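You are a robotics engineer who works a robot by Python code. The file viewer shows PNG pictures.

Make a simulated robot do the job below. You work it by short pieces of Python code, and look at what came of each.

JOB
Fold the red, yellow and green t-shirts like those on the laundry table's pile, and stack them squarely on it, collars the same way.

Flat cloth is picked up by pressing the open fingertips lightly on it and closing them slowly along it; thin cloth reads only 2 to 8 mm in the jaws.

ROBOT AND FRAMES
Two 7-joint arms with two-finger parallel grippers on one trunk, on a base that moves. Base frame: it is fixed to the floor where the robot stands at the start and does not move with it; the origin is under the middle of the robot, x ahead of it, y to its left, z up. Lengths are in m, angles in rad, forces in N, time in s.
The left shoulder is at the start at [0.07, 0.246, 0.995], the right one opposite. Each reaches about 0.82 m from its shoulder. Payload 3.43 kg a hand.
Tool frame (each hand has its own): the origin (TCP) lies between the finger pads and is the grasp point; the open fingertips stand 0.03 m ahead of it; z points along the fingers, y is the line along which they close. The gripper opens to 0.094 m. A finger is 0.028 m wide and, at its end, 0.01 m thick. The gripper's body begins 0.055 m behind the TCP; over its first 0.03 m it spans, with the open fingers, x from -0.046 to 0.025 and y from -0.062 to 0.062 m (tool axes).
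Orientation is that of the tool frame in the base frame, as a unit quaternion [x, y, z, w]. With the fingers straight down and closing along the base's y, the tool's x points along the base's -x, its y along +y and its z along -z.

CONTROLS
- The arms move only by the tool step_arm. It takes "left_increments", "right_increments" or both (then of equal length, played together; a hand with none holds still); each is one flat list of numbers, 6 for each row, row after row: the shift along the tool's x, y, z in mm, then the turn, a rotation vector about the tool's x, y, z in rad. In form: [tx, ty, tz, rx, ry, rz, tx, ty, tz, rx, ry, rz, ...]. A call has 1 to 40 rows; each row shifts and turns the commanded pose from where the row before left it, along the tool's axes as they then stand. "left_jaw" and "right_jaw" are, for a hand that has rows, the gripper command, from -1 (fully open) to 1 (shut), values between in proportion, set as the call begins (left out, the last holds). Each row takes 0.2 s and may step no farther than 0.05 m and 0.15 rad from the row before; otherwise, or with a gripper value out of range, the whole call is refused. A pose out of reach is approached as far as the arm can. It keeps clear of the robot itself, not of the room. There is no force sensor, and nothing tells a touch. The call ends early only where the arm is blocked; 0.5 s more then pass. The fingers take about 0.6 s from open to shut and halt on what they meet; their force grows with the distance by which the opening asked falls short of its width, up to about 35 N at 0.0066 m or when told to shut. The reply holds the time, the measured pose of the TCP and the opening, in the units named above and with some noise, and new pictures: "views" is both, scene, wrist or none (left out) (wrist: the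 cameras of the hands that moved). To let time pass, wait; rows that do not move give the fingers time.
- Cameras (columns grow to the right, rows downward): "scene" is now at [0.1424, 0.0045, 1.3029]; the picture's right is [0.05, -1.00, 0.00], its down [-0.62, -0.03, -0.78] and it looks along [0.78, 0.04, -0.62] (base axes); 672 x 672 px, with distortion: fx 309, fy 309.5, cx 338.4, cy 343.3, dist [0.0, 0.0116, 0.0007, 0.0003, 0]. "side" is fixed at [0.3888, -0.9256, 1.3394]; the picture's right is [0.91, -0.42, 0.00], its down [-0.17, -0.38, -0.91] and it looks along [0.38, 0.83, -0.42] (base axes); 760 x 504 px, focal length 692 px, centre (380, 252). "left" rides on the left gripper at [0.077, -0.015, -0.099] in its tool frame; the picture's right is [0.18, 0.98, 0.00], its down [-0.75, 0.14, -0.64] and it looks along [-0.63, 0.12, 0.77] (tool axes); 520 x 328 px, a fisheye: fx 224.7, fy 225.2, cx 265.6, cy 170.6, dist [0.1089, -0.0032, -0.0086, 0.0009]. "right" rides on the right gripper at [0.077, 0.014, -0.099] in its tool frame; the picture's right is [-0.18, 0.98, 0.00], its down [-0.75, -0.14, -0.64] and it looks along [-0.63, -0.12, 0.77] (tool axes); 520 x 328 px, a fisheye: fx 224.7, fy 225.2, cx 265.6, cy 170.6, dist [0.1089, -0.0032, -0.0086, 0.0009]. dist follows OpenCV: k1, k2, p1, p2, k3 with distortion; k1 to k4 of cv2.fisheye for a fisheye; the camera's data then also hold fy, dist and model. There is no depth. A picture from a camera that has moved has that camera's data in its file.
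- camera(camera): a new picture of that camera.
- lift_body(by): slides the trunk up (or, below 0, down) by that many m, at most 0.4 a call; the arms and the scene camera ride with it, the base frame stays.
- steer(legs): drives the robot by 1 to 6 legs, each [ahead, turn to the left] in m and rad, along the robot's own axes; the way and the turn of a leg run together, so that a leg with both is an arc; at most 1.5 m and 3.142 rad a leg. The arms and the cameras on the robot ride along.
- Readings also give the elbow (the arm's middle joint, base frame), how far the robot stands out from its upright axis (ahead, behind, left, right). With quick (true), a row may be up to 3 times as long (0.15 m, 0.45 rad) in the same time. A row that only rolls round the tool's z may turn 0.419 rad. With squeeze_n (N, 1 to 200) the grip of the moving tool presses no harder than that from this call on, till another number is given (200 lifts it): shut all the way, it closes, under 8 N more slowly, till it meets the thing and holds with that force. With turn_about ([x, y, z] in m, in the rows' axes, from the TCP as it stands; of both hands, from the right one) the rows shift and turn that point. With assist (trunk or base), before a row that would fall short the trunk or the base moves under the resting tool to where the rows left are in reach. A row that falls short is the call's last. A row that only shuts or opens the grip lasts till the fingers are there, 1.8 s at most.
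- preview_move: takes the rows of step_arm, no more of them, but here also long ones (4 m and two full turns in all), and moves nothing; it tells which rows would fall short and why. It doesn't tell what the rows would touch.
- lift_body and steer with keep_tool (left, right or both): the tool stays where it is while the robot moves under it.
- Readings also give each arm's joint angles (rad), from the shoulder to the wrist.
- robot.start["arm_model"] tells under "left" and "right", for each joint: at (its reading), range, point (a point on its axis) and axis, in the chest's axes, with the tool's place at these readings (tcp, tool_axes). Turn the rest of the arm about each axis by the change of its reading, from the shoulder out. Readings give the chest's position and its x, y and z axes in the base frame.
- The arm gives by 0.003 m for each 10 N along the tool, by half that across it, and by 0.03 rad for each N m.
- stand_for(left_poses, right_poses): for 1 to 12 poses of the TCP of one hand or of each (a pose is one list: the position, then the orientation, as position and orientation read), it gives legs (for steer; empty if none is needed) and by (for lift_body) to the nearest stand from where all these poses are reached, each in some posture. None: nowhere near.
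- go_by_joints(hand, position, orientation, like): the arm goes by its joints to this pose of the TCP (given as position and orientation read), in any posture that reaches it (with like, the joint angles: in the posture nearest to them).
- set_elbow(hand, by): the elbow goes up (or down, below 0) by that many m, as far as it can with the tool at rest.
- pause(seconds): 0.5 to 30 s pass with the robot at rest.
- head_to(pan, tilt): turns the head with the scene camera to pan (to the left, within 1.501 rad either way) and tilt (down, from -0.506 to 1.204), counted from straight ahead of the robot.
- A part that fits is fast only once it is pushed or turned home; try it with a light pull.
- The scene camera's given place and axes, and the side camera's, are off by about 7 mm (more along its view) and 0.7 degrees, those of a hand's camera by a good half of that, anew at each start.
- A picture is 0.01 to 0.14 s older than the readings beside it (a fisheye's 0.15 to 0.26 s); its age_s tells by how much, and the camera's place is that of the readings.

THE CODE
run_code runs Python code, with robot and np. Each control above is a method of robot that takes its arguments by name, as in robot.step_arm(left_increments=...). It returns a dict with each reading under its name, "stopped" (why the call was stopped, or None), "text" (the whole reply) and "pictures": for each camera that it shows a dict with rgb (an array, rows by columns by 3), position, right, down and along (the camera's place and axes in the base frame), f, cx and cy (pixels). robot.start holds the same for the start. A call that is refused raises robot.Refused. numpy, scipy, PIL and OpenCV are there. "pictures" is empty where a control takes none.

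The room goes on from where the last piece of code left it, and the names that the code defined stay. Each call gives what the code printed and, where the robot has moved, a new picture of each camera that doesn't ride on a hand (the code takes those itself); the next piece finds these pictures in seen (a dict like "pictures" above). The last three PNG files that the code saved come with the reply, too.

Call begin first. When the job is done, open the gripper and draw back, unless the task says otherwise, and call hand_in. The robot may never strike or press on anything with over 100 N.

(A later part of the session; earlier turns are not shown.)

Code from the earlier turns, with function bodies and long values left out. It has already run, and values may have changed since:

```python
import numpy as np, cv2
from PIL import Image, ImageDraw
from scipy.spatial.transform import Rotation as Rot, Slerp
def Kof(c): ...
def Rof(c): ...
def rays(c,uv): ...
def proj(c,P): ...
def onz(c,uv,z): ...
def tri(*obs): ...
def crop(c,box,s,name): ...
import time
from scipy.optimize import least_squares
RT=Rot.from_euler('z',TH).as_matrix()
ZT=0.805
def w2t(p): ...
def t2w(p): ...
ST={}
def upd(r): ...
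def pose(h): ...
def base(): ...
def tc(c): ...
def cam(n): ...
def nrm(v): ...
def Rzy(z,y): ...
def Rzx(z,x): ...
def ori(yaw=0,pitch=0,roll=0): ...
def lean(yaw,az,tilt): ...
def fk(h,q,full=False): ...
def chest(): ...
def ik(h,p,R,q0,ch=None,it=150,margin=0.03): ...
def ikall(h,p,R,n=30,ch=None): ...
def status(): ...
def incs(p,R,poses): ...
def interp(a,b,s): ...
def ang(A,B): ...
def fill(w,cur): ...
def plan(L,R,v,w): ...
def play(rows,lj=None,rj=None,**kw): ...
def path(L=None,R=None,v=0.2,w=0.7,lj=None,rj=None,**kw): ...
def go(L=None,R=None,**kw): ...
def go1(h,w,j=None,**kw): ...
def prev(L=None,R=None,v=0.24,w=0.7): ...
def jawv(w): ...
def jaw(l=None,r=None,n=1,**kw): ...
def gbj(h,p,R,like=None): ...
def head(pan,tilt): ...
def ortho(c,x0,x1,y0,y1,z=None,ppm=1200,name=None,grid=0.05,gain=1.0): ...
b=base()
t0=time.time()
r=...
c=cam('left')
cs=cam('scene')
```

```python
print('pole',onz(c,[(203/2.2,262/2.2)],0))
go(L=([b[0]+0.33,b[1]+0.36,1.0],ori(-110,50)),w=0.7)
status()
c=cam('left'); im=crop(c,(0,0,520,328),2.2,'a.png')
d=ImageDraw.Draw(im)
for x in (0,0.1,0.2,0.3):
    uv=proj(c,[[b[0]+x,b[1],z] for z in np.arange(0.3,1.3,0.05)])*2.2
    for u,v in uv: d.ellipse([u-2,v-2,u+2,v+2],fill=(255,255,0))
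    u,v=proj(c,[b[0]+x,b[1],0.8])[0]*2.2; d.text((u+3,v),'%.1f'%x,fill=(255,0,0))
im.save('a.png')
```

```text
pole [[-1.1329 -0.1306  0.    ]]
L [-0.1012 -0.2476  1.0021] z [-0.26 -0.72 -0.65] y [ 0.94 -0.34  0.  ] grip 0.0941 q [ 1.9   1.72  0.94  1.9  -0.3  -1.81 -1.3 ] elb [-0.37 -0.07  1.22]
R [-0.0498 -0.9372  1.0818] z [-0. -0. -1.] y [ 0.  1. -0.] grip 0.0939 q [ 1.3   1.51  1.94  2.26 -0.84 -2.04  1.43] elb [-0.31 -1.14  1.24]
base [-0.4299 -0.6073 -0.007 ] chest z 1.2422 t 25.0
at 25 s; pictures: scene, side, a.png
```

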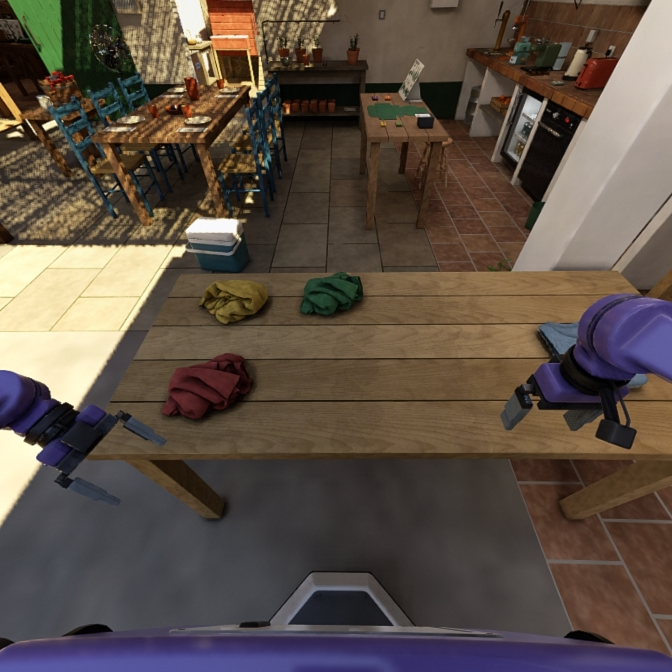

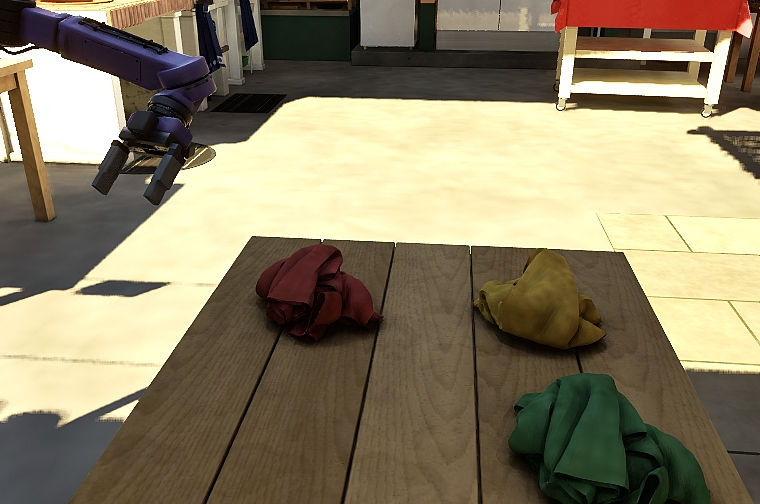

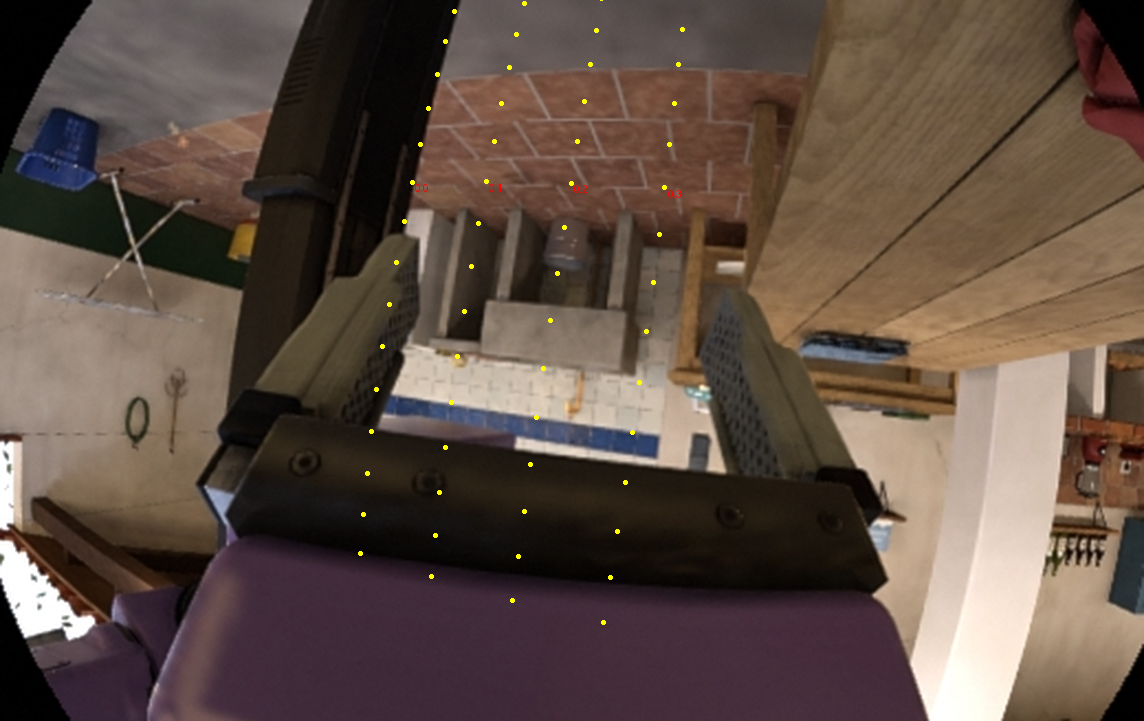

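```python
src=r'''
def wrap(a): return (a+np.pi)%(2*np.pi)-np.pi
def steer(legs,**kw):
    return upd(robot.steer(legs=[[float(a),float(b)] for a,b in legs],**kw))
def drive(x,y,hd=0.0):
    b=base(); d=np.array([x-b[0],y-b[1]]); L=np.linalg.norm(d); legs=[]
    a=b[2]
    if L>0.01:
        a=np.arctan2(d[1],d[0])
        if abs(wrap(a-hd))>np.pi/2: a=wrap(a+np.pi); L=-L
        if abs(wrap(a-b[2]))>0.005: legs.append([0,wrap(a-b[2])])
        legs.append([L,0])
    if abs(wrap(hd-a))>0.005: legs.append([0,wrap(hd-a)])
    if legs: steer(legs)
    print('base',base())
def lift_to(z):
    d=z-ST['chest position'][2]; d=min(d,ST['trunk travel left (down, up)'][1])
    if abs(d)>0.003: upd(robot.lift_body(by=float(d)))
def park(z=1.08,x=0.38,y=0.36,hands='lr',**kw):
    b=base(); Rb=Rot.from_euler('z',b[2]).as_matrix(); o=np.array([b[0],b[1],0]); a=np.degrees(b[2])
    go(L=(o+Rb@[x,y,z],ori(a)) if 'l' in hands else None,R=(o+Rb@[x,-y,z],ori(a)) if 'r' in hands else None,**kw)
'''
open('/workdir/lib.py','a').write(src); exec(src)
park()
drive(-0.2,-1.17)
status()
c=head(-0.35,1.1)
ortho(c,0.05,0.55,-1.65,-1.1,z=0.835,ppm=1800,name='a.png')
```

```text
base [-0.2018 -1.1657  0.001 ]
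L [ 0.1811 -0.8044  1.0796] z [-0. -0. -1.] y [ 0.  1. -0.] grip 0.0941 q [ 1.78  1.59  1.43  2.22 -0.88 -1.98  1.28] elb [-0.1  -0.63  1.25]
R [ 0.1791 -1.5272  1.0791] z [ 0. -0. -1.] y [ 0.  1. -0.] grip 0.0939 q [ 1.3   1.6   1.9   2.24 -0.89 -1.96  1.28] elb [-0.11 -1.7   1.25]
base [-0.2018 -1.1657  0.001 ] chest z 1.2489 t 38.4
at 40 s; pictures: scene, side, a.png
```

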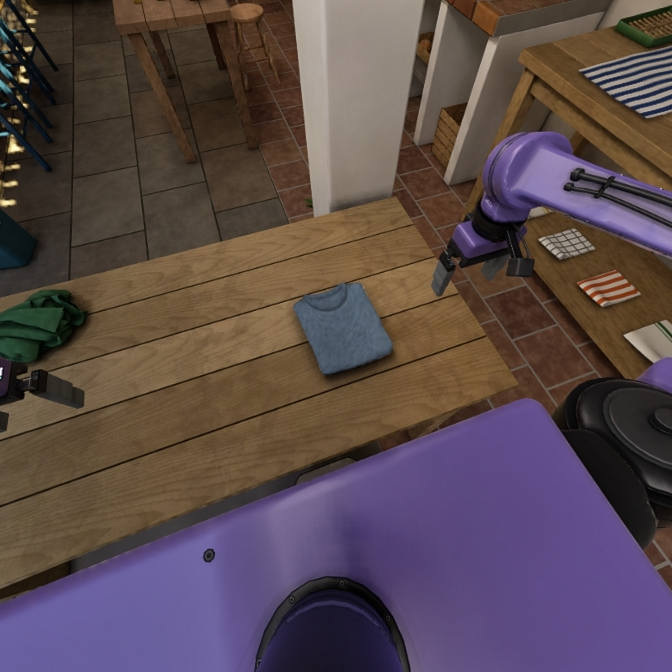

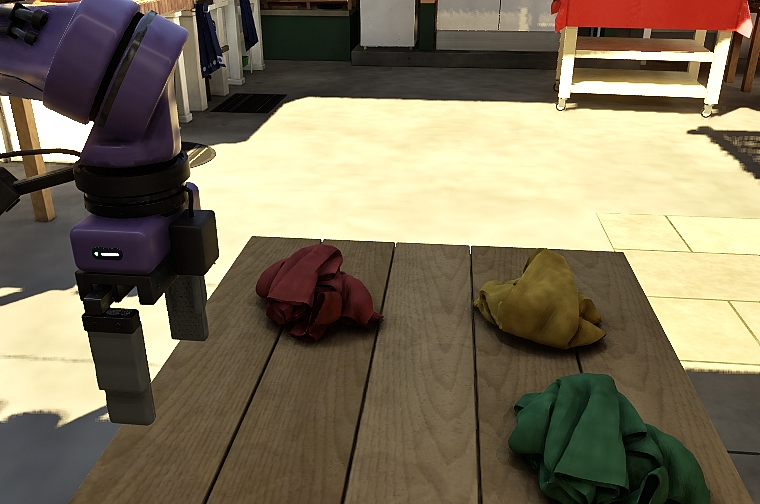

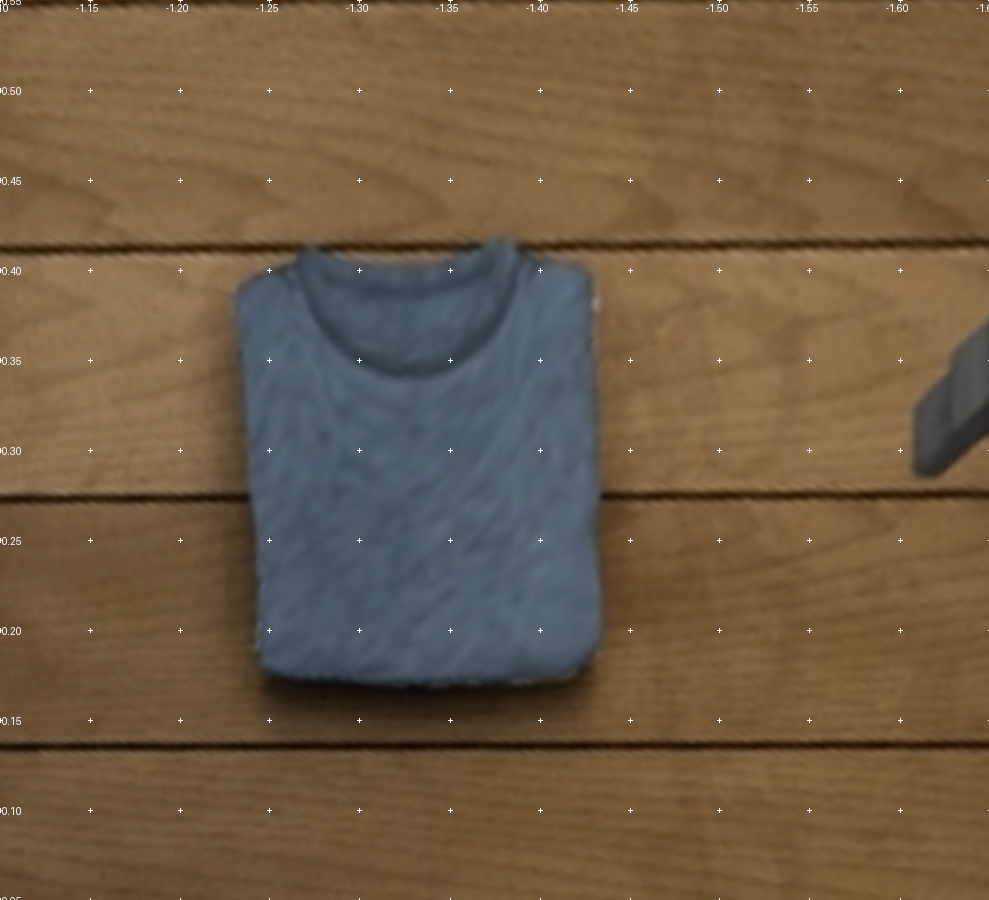

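```python
def up(c,s,name,box=(0,0,520,328),rot=True,gain=1.0):
    im=Image.fromarray(np.clip(c['rgb']*float(gain),0,255).astype(np.uint8)).crop(box); im=im.resize((int(im.width*s),int(im.height*s)),Image.LANCZOS)
    if rot: im=im.rotate(180)
    im.save(name)
go(L=([0.27,-1.17,0.95],ori(-80,35)),R=([0.2,-1.5,0.98],ori(60,25)))
go(L=([0.27,-1.20,0.91],ori(-80,35)))
status()
cl=cam('left'); cr=cam('right')
up(cl,3,'a.png',(60,0,480,220),gain=1.3); up(cr,3,'b.png',(60,0,480,220),gain=1.3)
```

```text
L [ 0.27   -1.2011  0.9078] z [ 0.1  -0.56 -0.82] y [0.98 0.18 0.  ] grip 0.0941 q [ 1.25  0.52  1.41  1.69 -1.54 -0.81 -0.03] elb [ 0.12 -0.8   1.17]
R [ 0.1997 -1.4993  0.979 ] z [ 0.22  0.37 -0.91] y [-0.87  0.5  -0.  ] grip 0.0939 q [ 1.19  1.68  1.61  2.18 -1.18 -1.05 -0.36] elb [-0.13 -1.7   1.25]
base [-0.2018 -1.1657  0.001 ] chest z 1.2535 t 43.3
at 43 s; pictures: scene, side, a.png, b.png
```

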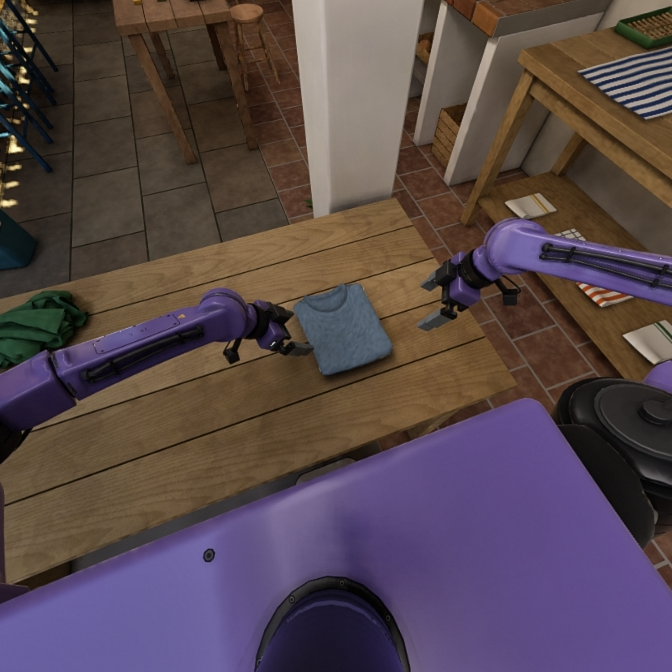

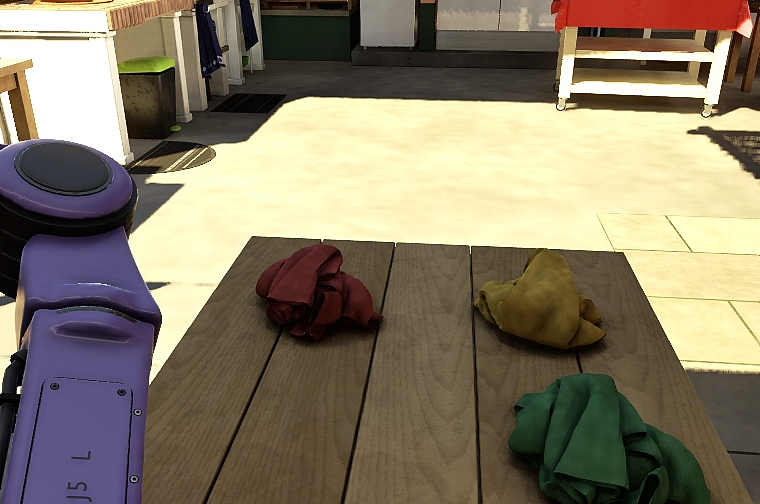

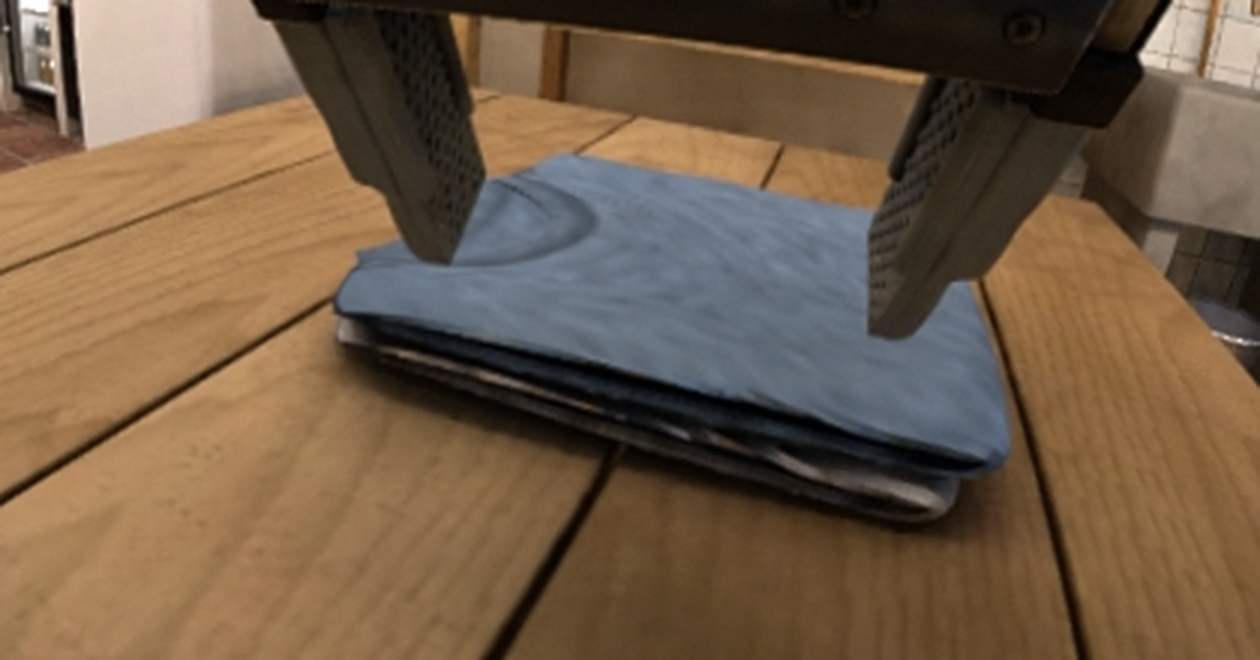

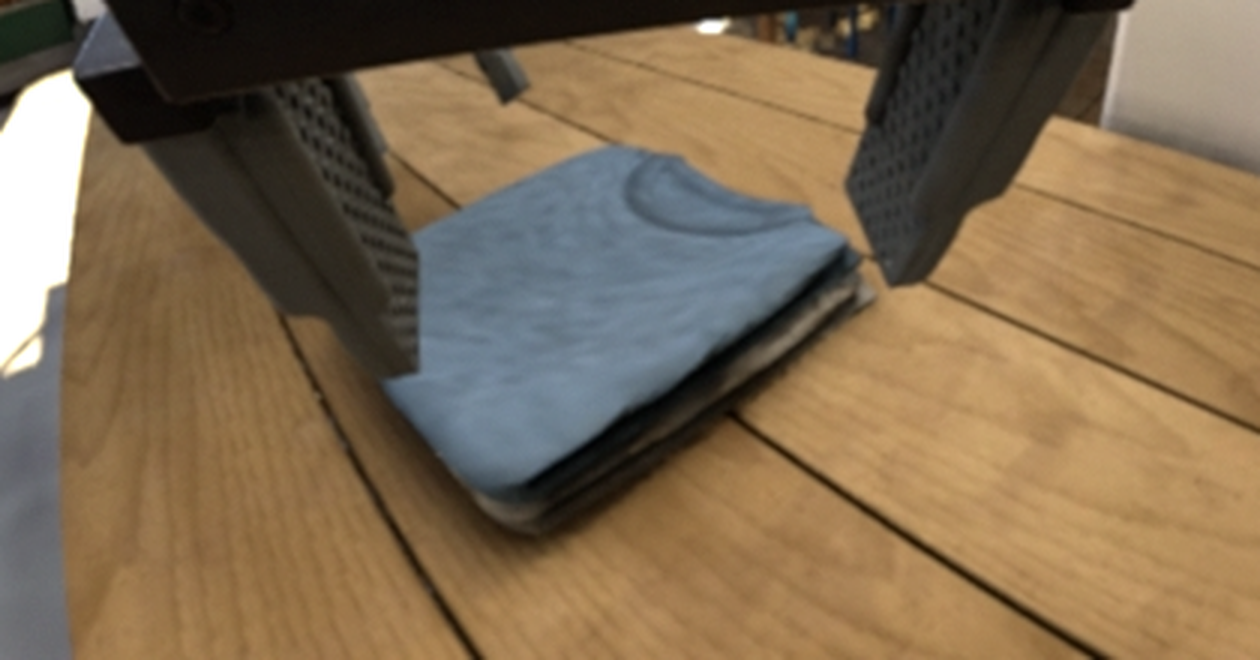

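```python
PILEIM=dict(l=cl,r=cr)
CAL=[]
def shot(n,wait=True):
    if wait: jaw(l=LJ,n=1) if False else upd(robot.pause(seconds=0.5))
    c=cam(n)
    if n in('left','right'): c['tool']=pose(n)
    c['name']=n; c['head']=ST['head pan, tilt']; c['chest']=chest()
    return c
go(L=([0.27,-1.10,1.02],ori(-60,10)),R=([0.18,-1.53,1.08],ori(0,0)))
tgt=np.array([0.27,-1.05,ZT])
def look_pose(h,tgt,R,d):
    cp=np.array([0.077,-0.015 if h=='left' else 0.014,-0.099]); dr=nrm([-0.33,0.06 if h=='left' else -0.06,0.94])
    return (np.asarray(tgt)-R@(cp+dr*d),R)
for yaw,pit,rol,d in [(-60,0,0,.3),(-120,0,0,.3),(-90,15,0,.26),(-20,10,0,.3),(30,0,0,.28),(0,-10,0,.36),(-30,0,-20,.3)]:
    go(L=look_pose('left',tgt,ori(yaw,pit,rol),d)); CAL.append(shot('left'))
park(hands='l')
for yaw,pit,rol,d in [(20,10,0,.3),(60,0,0,.3),(120,0,0,.3),(90,15,0,.26),(30,0,20,.3),(0,-10,15,.36),(-30,0,0,.28)]:
    go(R=look_pose('right',tgt,ori(yaw,pit,rol),d)); CAL.append(shot('right'))
park(hands='r')
for pan,tilt in[(-0.4,1.1),(0.6,1.1),(0,0.8),(0,1.1)]:
    head(pan,tilt); CAL.append(shot('scene'))
status()
ims=[ortho(c,0.07,0.52,-1.3,-0.8,ppm=500,grid=0) for c in CAL]
Image.fromarray(np.vstack([np.hstack(ims[i:i+6]) for i in(0,6,12)])).save('a.png')
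```

```text
L [ 0.1796 -0.8065  1.0794] z [ 0. -0. -1.] y [ 0.  1. -0.] grip 0.0941 q [ 1.69  1.59  1.51  2.23 -0.89 -1.97  1.28] elb [-0.11 -0.63  1.25]
R [ 0.1814 -1.5265  1.0801] z [-0.  0. -1.] y [-0.  1.  0.] grip 0.0939 q [ 1.4   1.59  1.79  2.23 -0.88 -1.97  1.28] elb [-0.1  -1.7   1.26]
base [-0.2018 -1.1657  0.001 ] chest z 1.2509 t 91.0
at 91 s; pictures: scene, side, a.png
```

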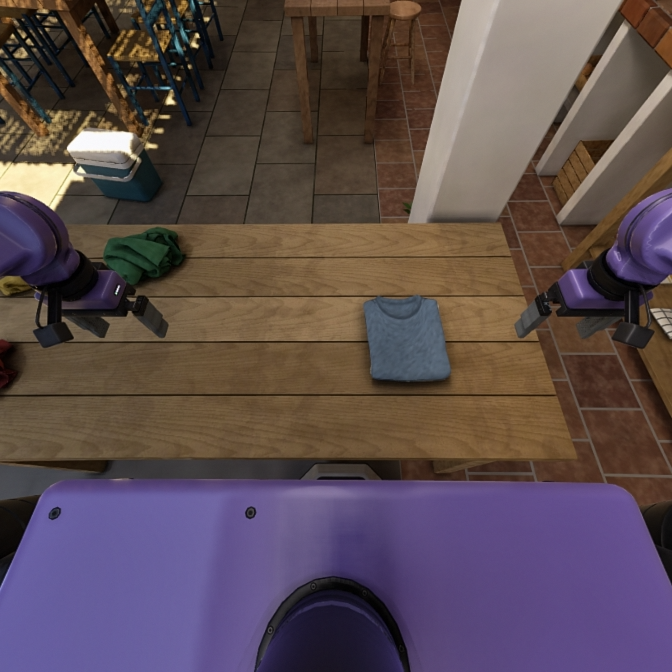

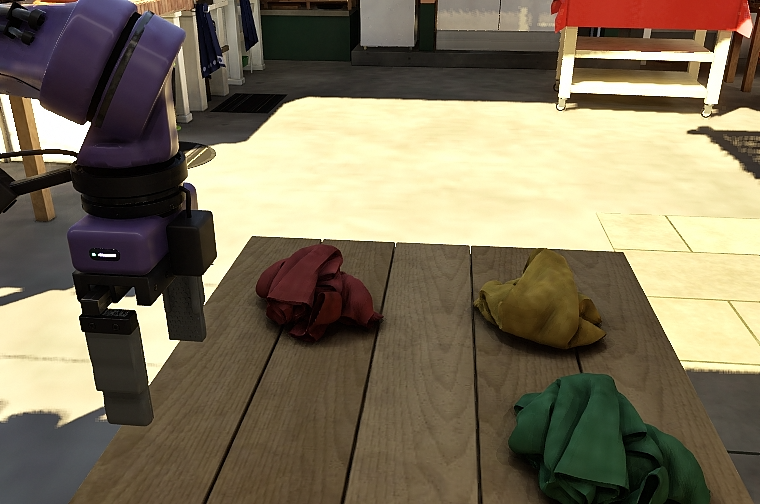

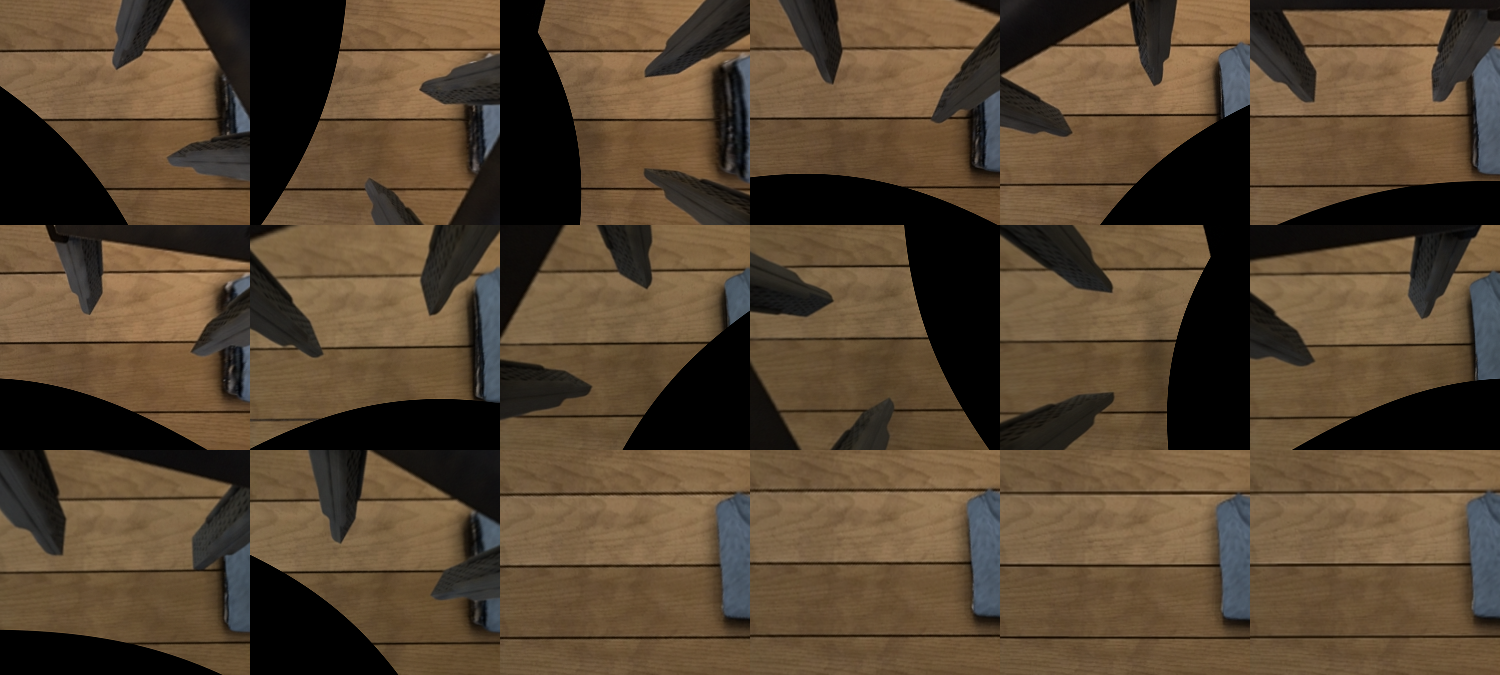

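```python
src=r'''
CORR={'left':np.zeros(6),'right':np.zeros(6),'scene':np.zeros(6),'side':np.zeros(6)}
def corr(c,x):
    c=dict(c); R=Rof(c); c['position']=c['position']+R@x[:3]; R=R@Rot.from_rotvec(x[3:]).as_matrix()
    c['right'],c['down'],c['along']=R.T
    return c
'''
open('/workdir/lib.py','a').write(src); exec(src)
box=(0.02,0.66,-1.2,-0.72); ppm=1000
def prep(c,z):
    im=ortho(c,*box,z=z,ppm=ppm,grid=0).astype(np.float32)
    m=((im[...,0]>1.55*im[...,2])&(im[...,0]>65))|False
    m=cv2.morphologyEx(m.astype(np.uint8),cv2.MORPH_CLOSE,np.ones((11,11),np.uint8)); m=cv2.erode(m,np.ones((9,9),np.uint8))
    g=np.log(im.mean(2)+5); g=cv2.GaussianBlur(g,(0,0),1.3)-cv2.GaussianBlur(g,(0,0),7)
    return np.clip(g,-0.06,0.06),m
def matches(cams,z,sr):
    P=[prep(c,z) for c in cams]; M=[]; h=30
    for i in range(len(cams)):
        for j in range(i+1,len(cams)):
            (a,ma),(b_,mb)=P[i],P[j]
            for v in range(h+sr,a.shape[0]-h-sr,40):
                for u in range(h+sr,a.shape[1]-h-sr,40):
                    if not ma[v-h:v+h,u-h:u+h].all() or not mb[v-h-3:v+h+3,u-h-3:u+h+3].all(): continue
                    s=cv2.matchTemplate(b_[v-h-sr:v+h+sr,u-h-sr:u+h+sr],a[v-h:v+h,u-h:u+h],cv2.TM_CCOEFF_NORMED)
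                    _,mx,_,(x,y)=cv2.minMaxLoc(s)
                    if mx<0.55 or x in(0,2*sr) or y in(0,2*sr): continue
                    dx=(s[y,x-1]-s[y,x+1])/(2*(s[y,x-1]+s[y,x+1]-2*mx)); dy=(s[y-1,x]-s[y+1,x])/(2*(s[y-1,x]+s[y+1,x]-2*mx))
                    f=lambda u,v:[box[1]-v/ppm,box[3]-u/ppm,z]
                    M.append((i,j,*proj(cams[i],f(u,v))[0],*proj(cams[j],f(u+x+dx-sr,v+y+dy-sr))[0]))
    return np.array(M)
names=['left','right','scene']
def unpack(x): return {n:x[6*k:6*k+6] for k,n in enumerate(names)},x[18]
def fit(M,x0):
    I=M[:,0].astype(int); J=M[:,1].astype(int)
    def res(x):
        C,z=unpack(x); A=np.zeros((len(M),3)); B=A.copy()
        for k,c in enumerate(CAL):
            cc=corr(c,C[c['name']])
            if (I==k).any(): A[I==k]=onz(cc,M[I==k,2:4],z)
            if (J==k).any(): B[J==k]=onz(cc,M[J==k,4:6],z)
        return np.r_[((A-B)[:,:2]/[0.001,0.002]).ravel(),x[:18]/np.tile([.005]*3+[.01]*3,3)*2]
    s=least_squares(res,x0,loss='soft_l1',x_scale=0.003); r=s.fun[:-18].reshape(-1,2)*[1,2]
    print(len(M),'median abs mm',np.median(np.abs(r),0)); return s.x
x=np.r_[np.zeros(18),ZT]
for sr in(16,7,5):
    C,z=unpack(x); M=matches([corr(c,C[c['name']]) for c in CAL],z,sr); x=fit(M,x); print(unpack(x))
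```

```text
4827 median abs mm [0.3123 0.5279]
({'left': array([ 0.0055,  0.002 , -0.0042,  0.0056,  0.003 ,  0.0011]), 'right': array([ 0.0027,  0.0041,  0.0123,  0.0007, -0.0002,  0.0061]), 'scene': array([ 0.0042,  0.0014,  0.0065, -0.0057, -0.0118, -0.0003])}, np.float64(0.7997641479050384))
6506 median abs mm [0.2678 0.5026]
({'left': array([ 0.0055,  0.0019, -0.0042,  0.0052,  0.0032,  0.0012]), 'right': array([ 0.0026,  0.0037,  0.0125, -0.0003, -0.0002,  0.0065]), 'scene': array([ 0.0042,  0.0012,  0.0067, -0.006 , -0.0118, -0.0003])}, np.float64(0.7995224149314697))
6526 median abs mm [0.2581 0.4966]
({'left': array([ 0.0055,  0.0018, -0.0041,  0.005 ,  0.0032,  0.0012]), 'right': array([ 0.0026,  0.0036,  0.0125, -0.0006, -0.0001,  0.0066]), 'scene': array([ 0.0042,  0.0013,  0.0067, -0.006 , -0.0118, -0.0002])}, np.float64(0.7995029069599107))
at 91 s; pictures: none, as the robot has not moved
```

```python
C,z=unpack(x)
src='CORR.update(%s)\nZT=%.4f\n'%({k:[round(float(t),5) for t in v] for k,v in C.items()},z)+r'''
CORR={k:np.array(v) for k,v in CORR.items()}
def tc(c,n):
    c=dict(c); c['position']=w2t(c['position'])
    for k in('right','down','along'): c[k]=np.asarray(c[k])@RT
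    c=corr(c,CORR[n]); c['name']=n
    return c
def cam(n):
    r=robot.camera(camera=n); return tc(r['pictures'][n],n)
def head(pan,tilt):
    r=upd(robot.head_to(pan=float(pan),tilt=float(tilt))); return tc(r['pictures']['scene'],'scene')
def wait(s=0.5): return upd(robot.pause(seconds=s))
def up(c,s,name,box=(0,0,520,328),rot=True,gain=1.0):
    im=Image.fromarray(np.clip(c['rgb']*float(gain),0,255).astype(np.uint8)).crop(box); im=im.resize((int(im.width*s),int(im.height*s)),Image.LANCZOS)
    if rot: im=im.rotate(180)
    im.save(name)
def look_pose(h,tgt,R,d):
    cp=np.array([0.077,-0.015 if h=='left' else 0.014,-0.099]); dr=nrm([-0.33,0.06 if h=='left' else -0.06,0.94])
    return (np.asarray(tgt)-R@(cp+dr*d),R)
'''
open('/workdir/lib.py','a').write(src); exec(src)
go(L=([0.42,-1.15,1.0],ori(-90,0)))
go(L=([0.45,-1.25,0.92],ori(-150,20)))
wait(); cl2=cam('left'); up(cl2,3,'a.png',(60,0,480,220),gain=1.3)
status()
go(L=([0.42,-1.15,1.05],ori(-90,0)))
park(hands='l')
cs=cam('scene')
ortho(cs,0.1,0.5,-1.55,-1.15,z=0.835,ppm=2000,name='b.png',gain=1.3)
```

```text
off left [ 0.0236 -0.0701 -0.055 ] 0.757
L [ 0.4263 -1.1805  0.9751] z [-0.07 -0.09 -0.99] y [ 0.95 -0.32 -0.04] grip 0.0941 q [ 1.38 -0.3   1.83  0.2  -1.25 -1.78 -0.86] elb [ 0.14 -1.03  1.21]
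R [ 0.1812 -1.5265  1.0802] z [-0.  0. -1.] y [-0.  1.  0.] grip 0.0939 q [ 1.4   1.59  1.79  2.23 -0.9  -1.95  1.28] elb [-0.1  -1.7   1.26]
base [-0.2018 -1.1657  0.001 ] chest z 1.2549 t 95.8
at 100 s; pictures: scene, side, a.png, b.png
```

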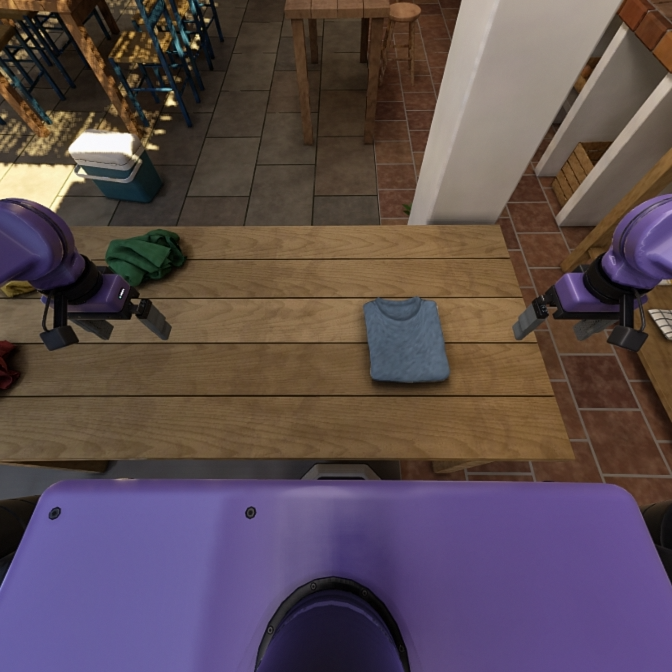

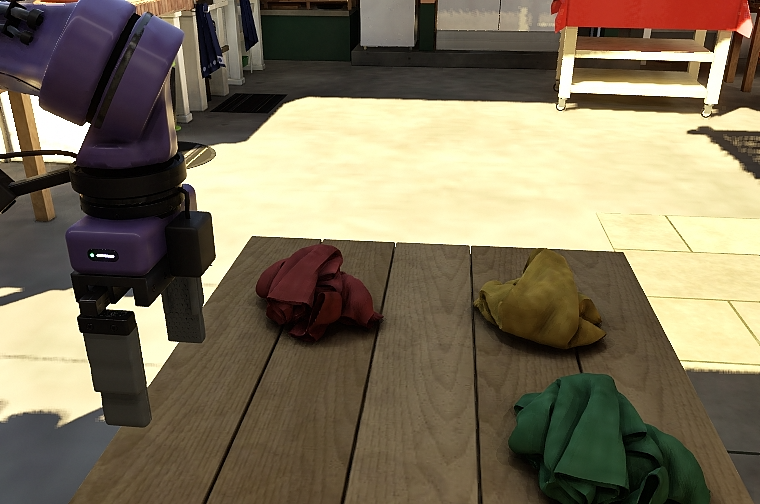

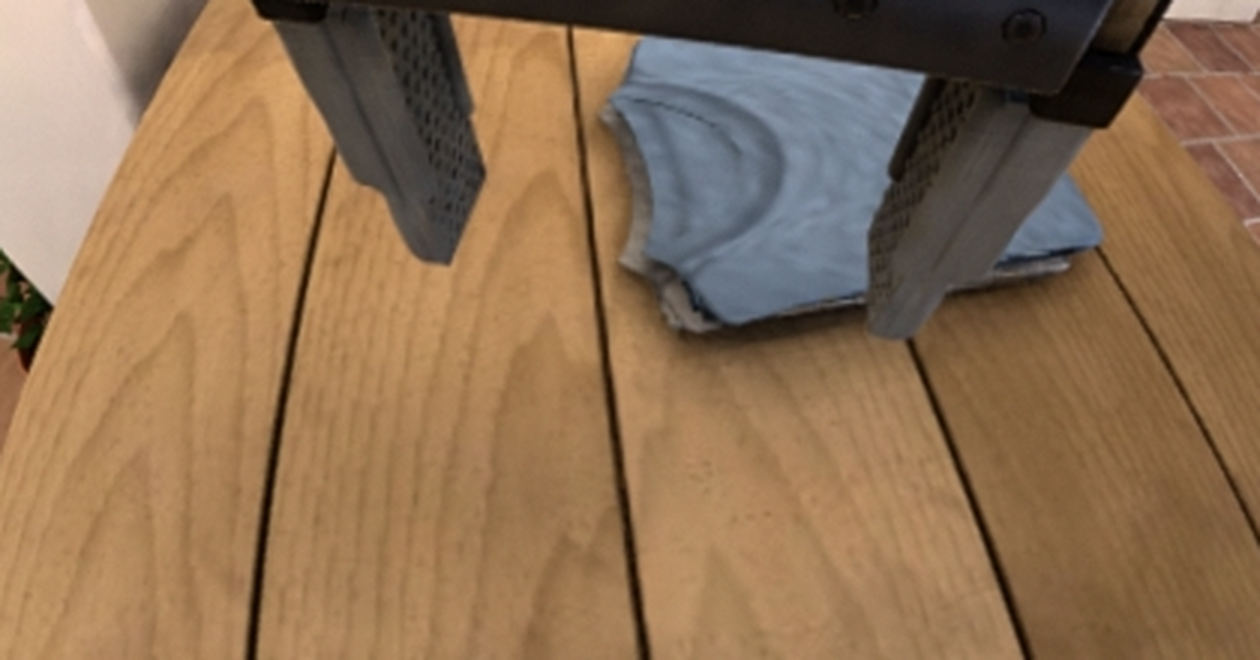

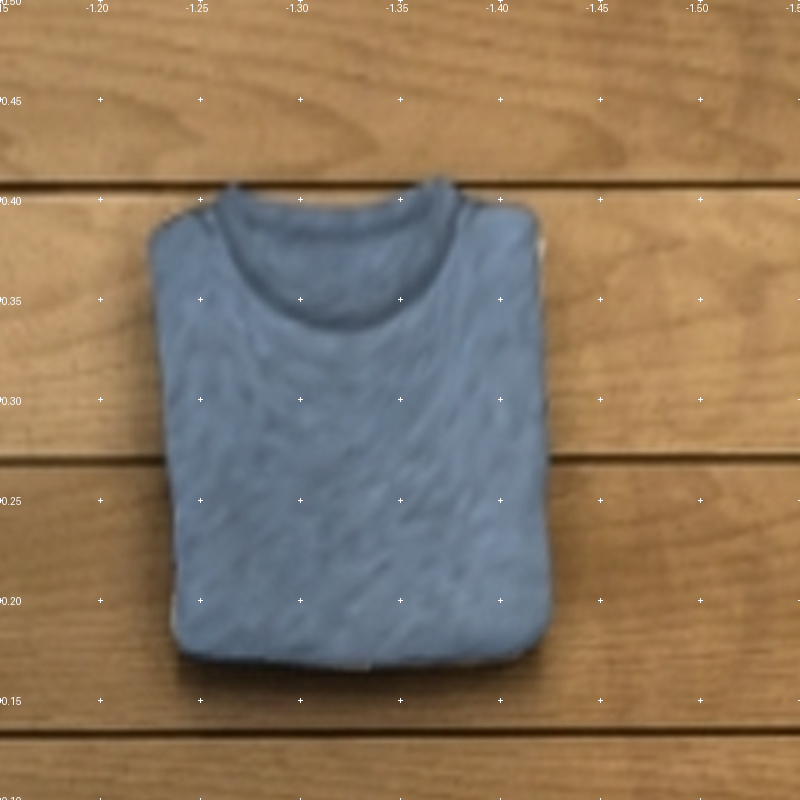

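```python
src=r'''
class Short(Exception): pass
def play(rows,lj=None,rj=None,tol=0.015,**kw):
    inc={h:incs(*pose(h),rows[h]) for h in rows}; n=len(next(iter(rows.values()))); r=None
    for i in range(0,n,40):
        a={h+'_increments':inc[h][6*i:6*(i+40)] for h in inc}
        if lj is not None and 'left' in rows: a['left_jaw']=float(lj)
        if rj is not None and 'right' in rows: a['right_jaw']=float(rj)
        r=upd(robot.step_arm(**a,**kw)); j=min(n,i+40)-1; bad=False
        for h in rows:
            e=rows[h][j][0]-pose(h)[0]; ea=ang(rows[h][j][1],pose(h)[1])
            if np.linalg.norm(e)>0.006 or ea>0.04: print('  off',h,e.round(4),round(ea,3))
            if np.linalg.norm(e)>tol or ea>0.15: bad=True
        if bad or r.get('stopped'):
            print([l for l in r['text'].split('\n') if l.split(':')[0] not in ST]); status(); raise Short()
    return r
'''
open('/workdir/lib.py','a').write(src); exec(src)
drive(-0.2,-0.78)
b=base()
go(L=([0.28,-0.62,0.845],ori(0)),R=([0.28,-0.95,0.845],ori(0)))
go(L=([0.28,-0.62,0.836],ori(0)),R=([0.28,-0.95,0.836],ori(0)))
print(pose('left')[0],pose('right')[0])
for i in range(10):
    upd(robot.step_arm(left_increments=[0,0,1,0,0,0],right_increments=[0,0,1,0,0,0])); print(i+1,pose('left')[0],pose('right')[0],ST['chest position'][2],ST['clock'])
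for i in range(3):
    upd(robot.step_arm(left_increments=[0,0,-1,0,0,0],right_increments=[0,0,-1,0,0,0])); print(i+1,pose('left')[0],pose('right')[0])
upd(robot.step_arm(left_increments=[0,0,-30,0,0,0],right_increments=[0,0,-30,0,0,0])); print(pose('left')[0],pose('right')[0])
status()
```

```text
base [-0.2017 -0.779   0.015 ]
[ 0.2798 -0.6209  0.8371] [ 0.2812 -0.948   0.8344]
1 [ 0.28   -0.6196  0.8343] [ 0.281  -0.9486  0.8344] 1.2572 114.2
2 [ 0.2797 -0.6198  0.8332] [ 0.2794 -0.9487  0.8315] 1.2572 114.7
3 [ 0.2797 -0.6198  0.8331] [ 0.2811 -0.9498  0.8307] 1.2572 115.3
4 [ 0.2807 -0.6192  0.8305] [ 0.2821 -0.9498  0.8294] 1.2573 116.1
5 [ 0.2808 -0.6191  0.8304] [ 0.2821 -0.9498  0.8294] 1.2572 116.3
6 [ 0.279  -0.6214  0.8302] [ 0.2821 -0.9498  0.8294] 1.2573 117.1
7 [ 0.2789 -0.6213  0.8302] [ 0.2821 -0.9498  0.8294] 1.2573 117.4
8 [ 0.2788 -0.6213  0.8302] [ 0.2821 -0.9498  0.8294] 1.259 117.8
9 [ 0.2788 -0.6213  0.8302] [ 0.2821 -0.9498  0.8294] 1.259 118.3
10 [ 0.2788 -0.6213  0.8302] [ 0.2821 -0.9498  0.8294] 1.2592 118.9
1 [ 0.2788 -0.6213  0.8302] [ 0.2821 -0.9498  0.8294]
2 [ 0.2789 -0.6213  0.8302] [ 0.2821 -0.9498  0.8294]
3 [ 0.2789 -0.6213  0.8302] [ 0.2821 -0.9498  0.8294]
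[ 0.2804 -0.6203  0.8576] [ 0.2805 -0.9501  0.8572]
L [ 0.2804 -0.6203  0.8576] z [ 0.01  0.   -1.  ] y [0. 1. 0.] grip 0.0941 q [ 1.31  0.66  1.3   1.63 -1.44 -1.37  1.42] elb [ 0.09 -0.37  1.19]
R [ 0.2805 -0.9501  0.8572] z [ 0.01 -0.   -1.  ] y [ 0.  1. -0.] grip 0.0939 q [ 1.1   0.74  1.56  1.66 -1.52 -1.52  1.43] elb [ 0.08 -1.19  1.15]
base [-0.2017 -0.779   0.017 ] chest z 1.2598 t 120.6
at 121 s; pictures: scene, side
```

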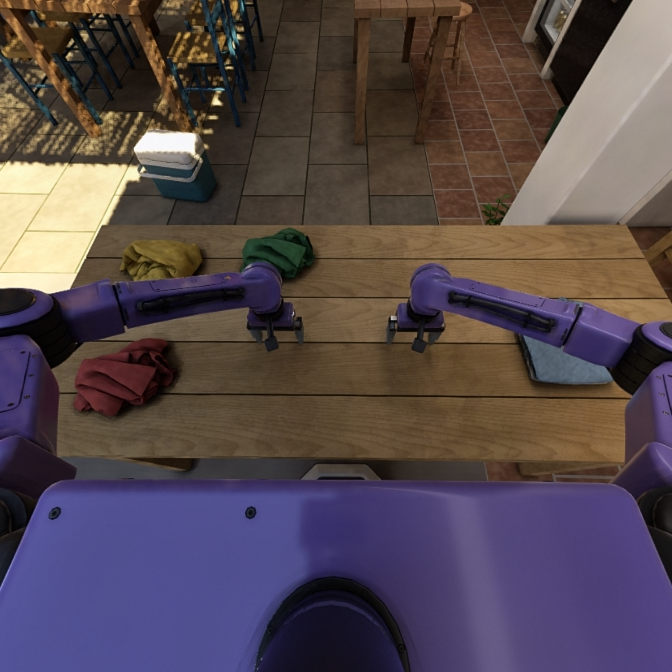

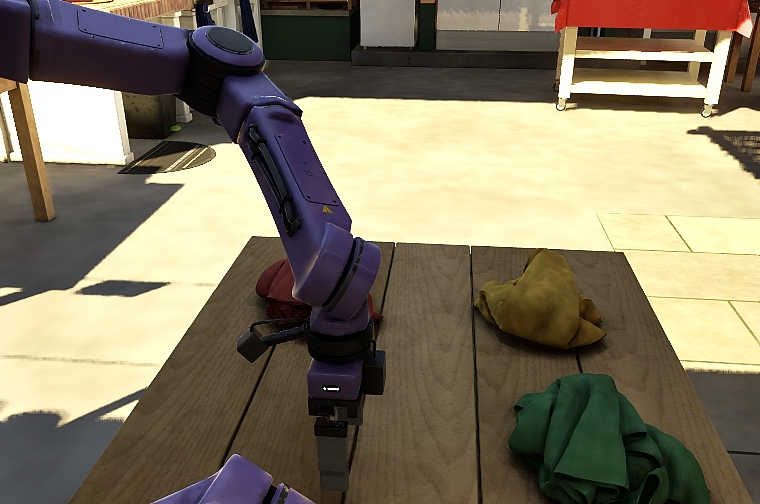

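```python
src=r'''
ZC={'left':0.8302,'right':0.8294}
OFF={'left':np.zeros(3),'right':np.zeros(3)}
def cpose(h):
    p,R=pose(h); return p+OFF[h],R
def plan(L,R,v,w):
    n=max(len(L or []),len(R or [])); cur={'left':cpose('left'),'right':cpose('right')}; W={'left':L,'right':R}
    rows={h:[] for h in cur if W[h]}
    for i in range(n):
        nx={h:fill(W[h][i] if i<len(W[h]) else None,cur[h]) for h in rows}
        vi=v[i] if isinstance(v,(list,tuple)) else v
        k=max([1]+[int(np.ceil(max(np.linalg.norm(nx[h][0]-cur[h][0])/(vi*0.2),ang(nx[h][1],cur[h][1])/(w*0.2))-1e-6)) for h in rows])
        for h in rows:
            rows[h]+=[interp(cur[h],nx[h],(j+1)/k) for j in range(k)]; cur[h]=nx[h]
    return rows
def play(rows,lj=None,rj=None,tol=0.015,contact=False,**kw):
    inc={h:incs(*cpose(h),rows[h]) for h in rows}; n=len(next(iter(rows.values()))); r=None
    for i in range(0,n,40):
        a={h+'_increments':inc[h][6*i:6*(i+40)] for h in inc}
        if lj is not None and 'left' in rows: a['left_jaw']=float(lj)
        if rj is not None and 'right' in rows: a['right_jaw']=float(rj)
        r=upd(robot.step_arm(**a,**kw)); j=min(n,i+40)-1; bad=False
        for h in rows:
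            e=rows[h][j][0]-pose(h)[0]; ea=ang(rows[h][j][1],pose(h)[1]); OFF[h]=e if contact else np.zeros(3)
            if np.linalg.norm(e)>0.006 or ea>0.04: print('  off',h,e.round(4),round(ea,3))
            if np.linalg.norm(e)>tol or ea>0.15: bad=True
        if bad or r.get('stopped'):
            for h in rows: OFF[h]=np.zeros(3)
            print([l for l in r['text'].split('\n') if l.split(':')[0] not in ST]); status(); raise Short()
    return r
def wmask(n):
    m=np.ones((328,520),np.uint8)
    poly=np.array([(0,328),(60,328),(85,225),(100,180),(150,122),(178,104),(196,104),(194,150),(182,194),(322,208),(314,160),(326,128),(345,130),(385,208),(406,215),(410,270),(430,328)])
    if n=='right': poly=np.c_[531-poly[:,0],poly[:,1]]
    cv2.fillPoly(m,[poly.astype(np.int32)],0)
    yy,xx=np.mgrid[:328,:520]; m[np.hypot(xx-265.6,yy-170.6)>258]=0
    return cv2.erode(m,np.ones((7,7),np.uint8))
WM={n:wmask(n) for n in('left','right')}
def sweep(cams,x0,x1,y0,y1,zs,ppm=700,win=11):
    H=int((x1-x0)*ppm); Wd=int((y1-y0)*ppm); X=x1-(np.arange(H)+.5)/ppm; Y=y1-(np.arange(Wd)+.5)/ppm
    gs=[cv2.GaussianBlur(np.log(c['rgb'].astype(np.float32).mean(2)+8),(0,0),0.7) for c in cams]; S=[]
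    bl=lambda a:cv2.GaussianBlur(a,(0,0),win/3)
    for z in zs:
        G=np.stack(np.broadcast_arrays(X[:,None],Y[None,:],np.float64(z)),-1).reshape(-1,3); I=[];Mk=[]
        for c,g in zip(cams,gs):
            uv=proj(c,G).astype(np.float32).reshape(H,Wd,2); a=cv2.remap(g,uv[...,0],uv[...,1],cv2.INTER_LINEAR); a=a-bl(a); I.append(a)
            m=WM.get(c['name'],np.ones(g.shape,np.uint8)); Mk.append(cv2.remap(m,uv[...,0],uv[...,1],cv2.INTER_NEAREST).astype(np.float32))
        V=[bl(a*a)+2e-5 for a in I]; s=0;n=0
        for i in range(len(I)):
            for j in range(i):
                m=Mk[i]*Mk[j]; s=s+m*bl(I[i]*I[j])/np.sqrt(V[i]*V[j]); n=n+m
        S.append(cv2.GaussianBlur(s/(n+0.3),(0,0),2))
    S=np.array(S); k=S.argmax(0)
    return dict(z=np.asarray(zs)[k],s=S.max(0),X=X,Y=Y,ppm=ppm)
def hz(hm,x,y,r=2):
    i=np.abs(hm['X']-x).argmin(); j=np.abs(hm['Y']-y).argmin(); return float(np.median(hm['z'][max(i-r,0):i+r+1,max(j-r,0):j+r+1]))
def showh(hm,name,zmax=0.1,s=2):
    a=cv2.applyColorMap((np.clip((hm['z']-ZT)/zmax,0,1)*255).astype(np.uint8),cv2.COLORMAP_TURBO)[...,::-1]*np.clip(hm['s']*1.6,0.15,1)[...,None]
    im=Image.fromarray(a.astype(np.uint8)); im=im.resize((im.width*s,im.height*s)); d=ImageDraw.Draw(im); k=hm['ppm']*s
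    for x in np.arange(np.ceil(hm['X'][-1]/.025),hm['X'][0]/.025)*.025:
        d.text((2,(hm['X'][0]-x)*k-5),'%.3f'%x,fill=(255,255,255))
        for y in np.arange(np.ceil(hm['Y'][-1]/.025),hm['Y'][0]/.025)*.025:
            z=hz(hm,x,y)-ZT
            if z>0.004: d.text(((hm['Y'][0]-y)*k-5,(hm['X'][0]-x)*k-5),'%d'%round(z*1000),fill=(0,0,0))
    for y in np.arange(np.ceil(hm['Y'][-1]/.05),hm['Y'][0]/.05)*.05: d.text(((hm['Y'][0]-y)*k-14,2),'%.2f'%y,fill=(255,255,255))
    im.save(name)
def tone(rgb,g=1.0,gam=0.75):
    return (255*np.clip(rgb.astype(np.float32)*g/255,0,1)**gam).astype(np.uint8)
def view(c,name,box=None,s=3,g=1.0,gam=0.75,step=20,marks=None):
    "enlarged crop with pixel ticks; wrist pictures are turned upright"
    wr=c['name'] in('left','right')
    if box is None: box=(40,0,490,215) if wr else (0,0,c['rgb'].shape[1],c['rgb'].shape[0])
    box=tuple(int(t) for t in box)
    im=Image.fromarray(tone(c['rgb'],g,gam)).crop(box); im=im.resize((int(im.width*s),int(im.height*s)),Image.BICUBIC)
    if wr: im=im.rotate(180)
    f=(lambda u,v:((box[2]-u-.5)*s,(box[3]-v-.5)*s)) if wr else (lambda u,v:((u+.5-box[0])*s,(v+.5-box[1])*s))
    d=ImageDraw.Draw(im)
    if step:
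        us=range(-(-box[0]//step)*step,box[2],step); vs=range(-(-box[1]//step)*step,box[3],step)
        for u in us: d.text((f(u,0)[0]-8,1),str(u),fill=(255,255,255))
        for v in vs: d.text((1,f(0,v)[1]-5),str(v),fill=(255,255,255))
        for u in us:
            for v in vs: a,b=f(u,v); d.rectangle([a-.5,b-.5,a+.5,b+.5],fill=(255,255,255))
    if marks is not None:
        for u,v in proj(c,marks): a,b=f(u,v); d.ellipse([a-4,b-4,a+4,b+4],outline=(0,255,255))
    if name: im.save(name)
    return im
def side_by(ims,name):
    W=sum(i.width for i in ims); H=max(i.height for i in ims); o=Image.new('RGB',(W,H)); x=0
    for i in ims: o.paste(i,(x,0)); x+=i.width
    o.save(name)
def stack_by(ims,name):
    W=max(i.width for i in ims); H=sum(i.height for i in ims); o=Image.new('RGB',(W,H)); y=0
    for i in ims: o.paste(i,(0,y)); y+=i.height
    o.save(name)
def scan(h,tgt,specs,d=0.3):
    out=[]
    for sp in specs:
        go1(h,look_pose(h,tgt,ori(*sp),d)); wait(); out.append(cam(h))
    return out
'''
open('/workdir/lib.py','a').write(src); exec(src)
go(L=[0.28,-0.55,1.05],R=[0.25,-1.05,1.05]); park(hands='r')
V=scan('left',[0.18,-0.24,0.84],[(0,10,0),(0,0,15),(0,-15,0),(0,0,-15)],d=0.29)
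hm=sweep(V,0.04,0.34,-0.40,-0.08,np.arange(0.796,0.92,0.003),ppm=800); showh(hm,'b.png',s=3)
stack_by([view(V[0],None,s=2.6),view(V[2],None,s=2.6)],'a.png')
```

```text
at 132 s; pictures: scene, side, b.png, a.png
```

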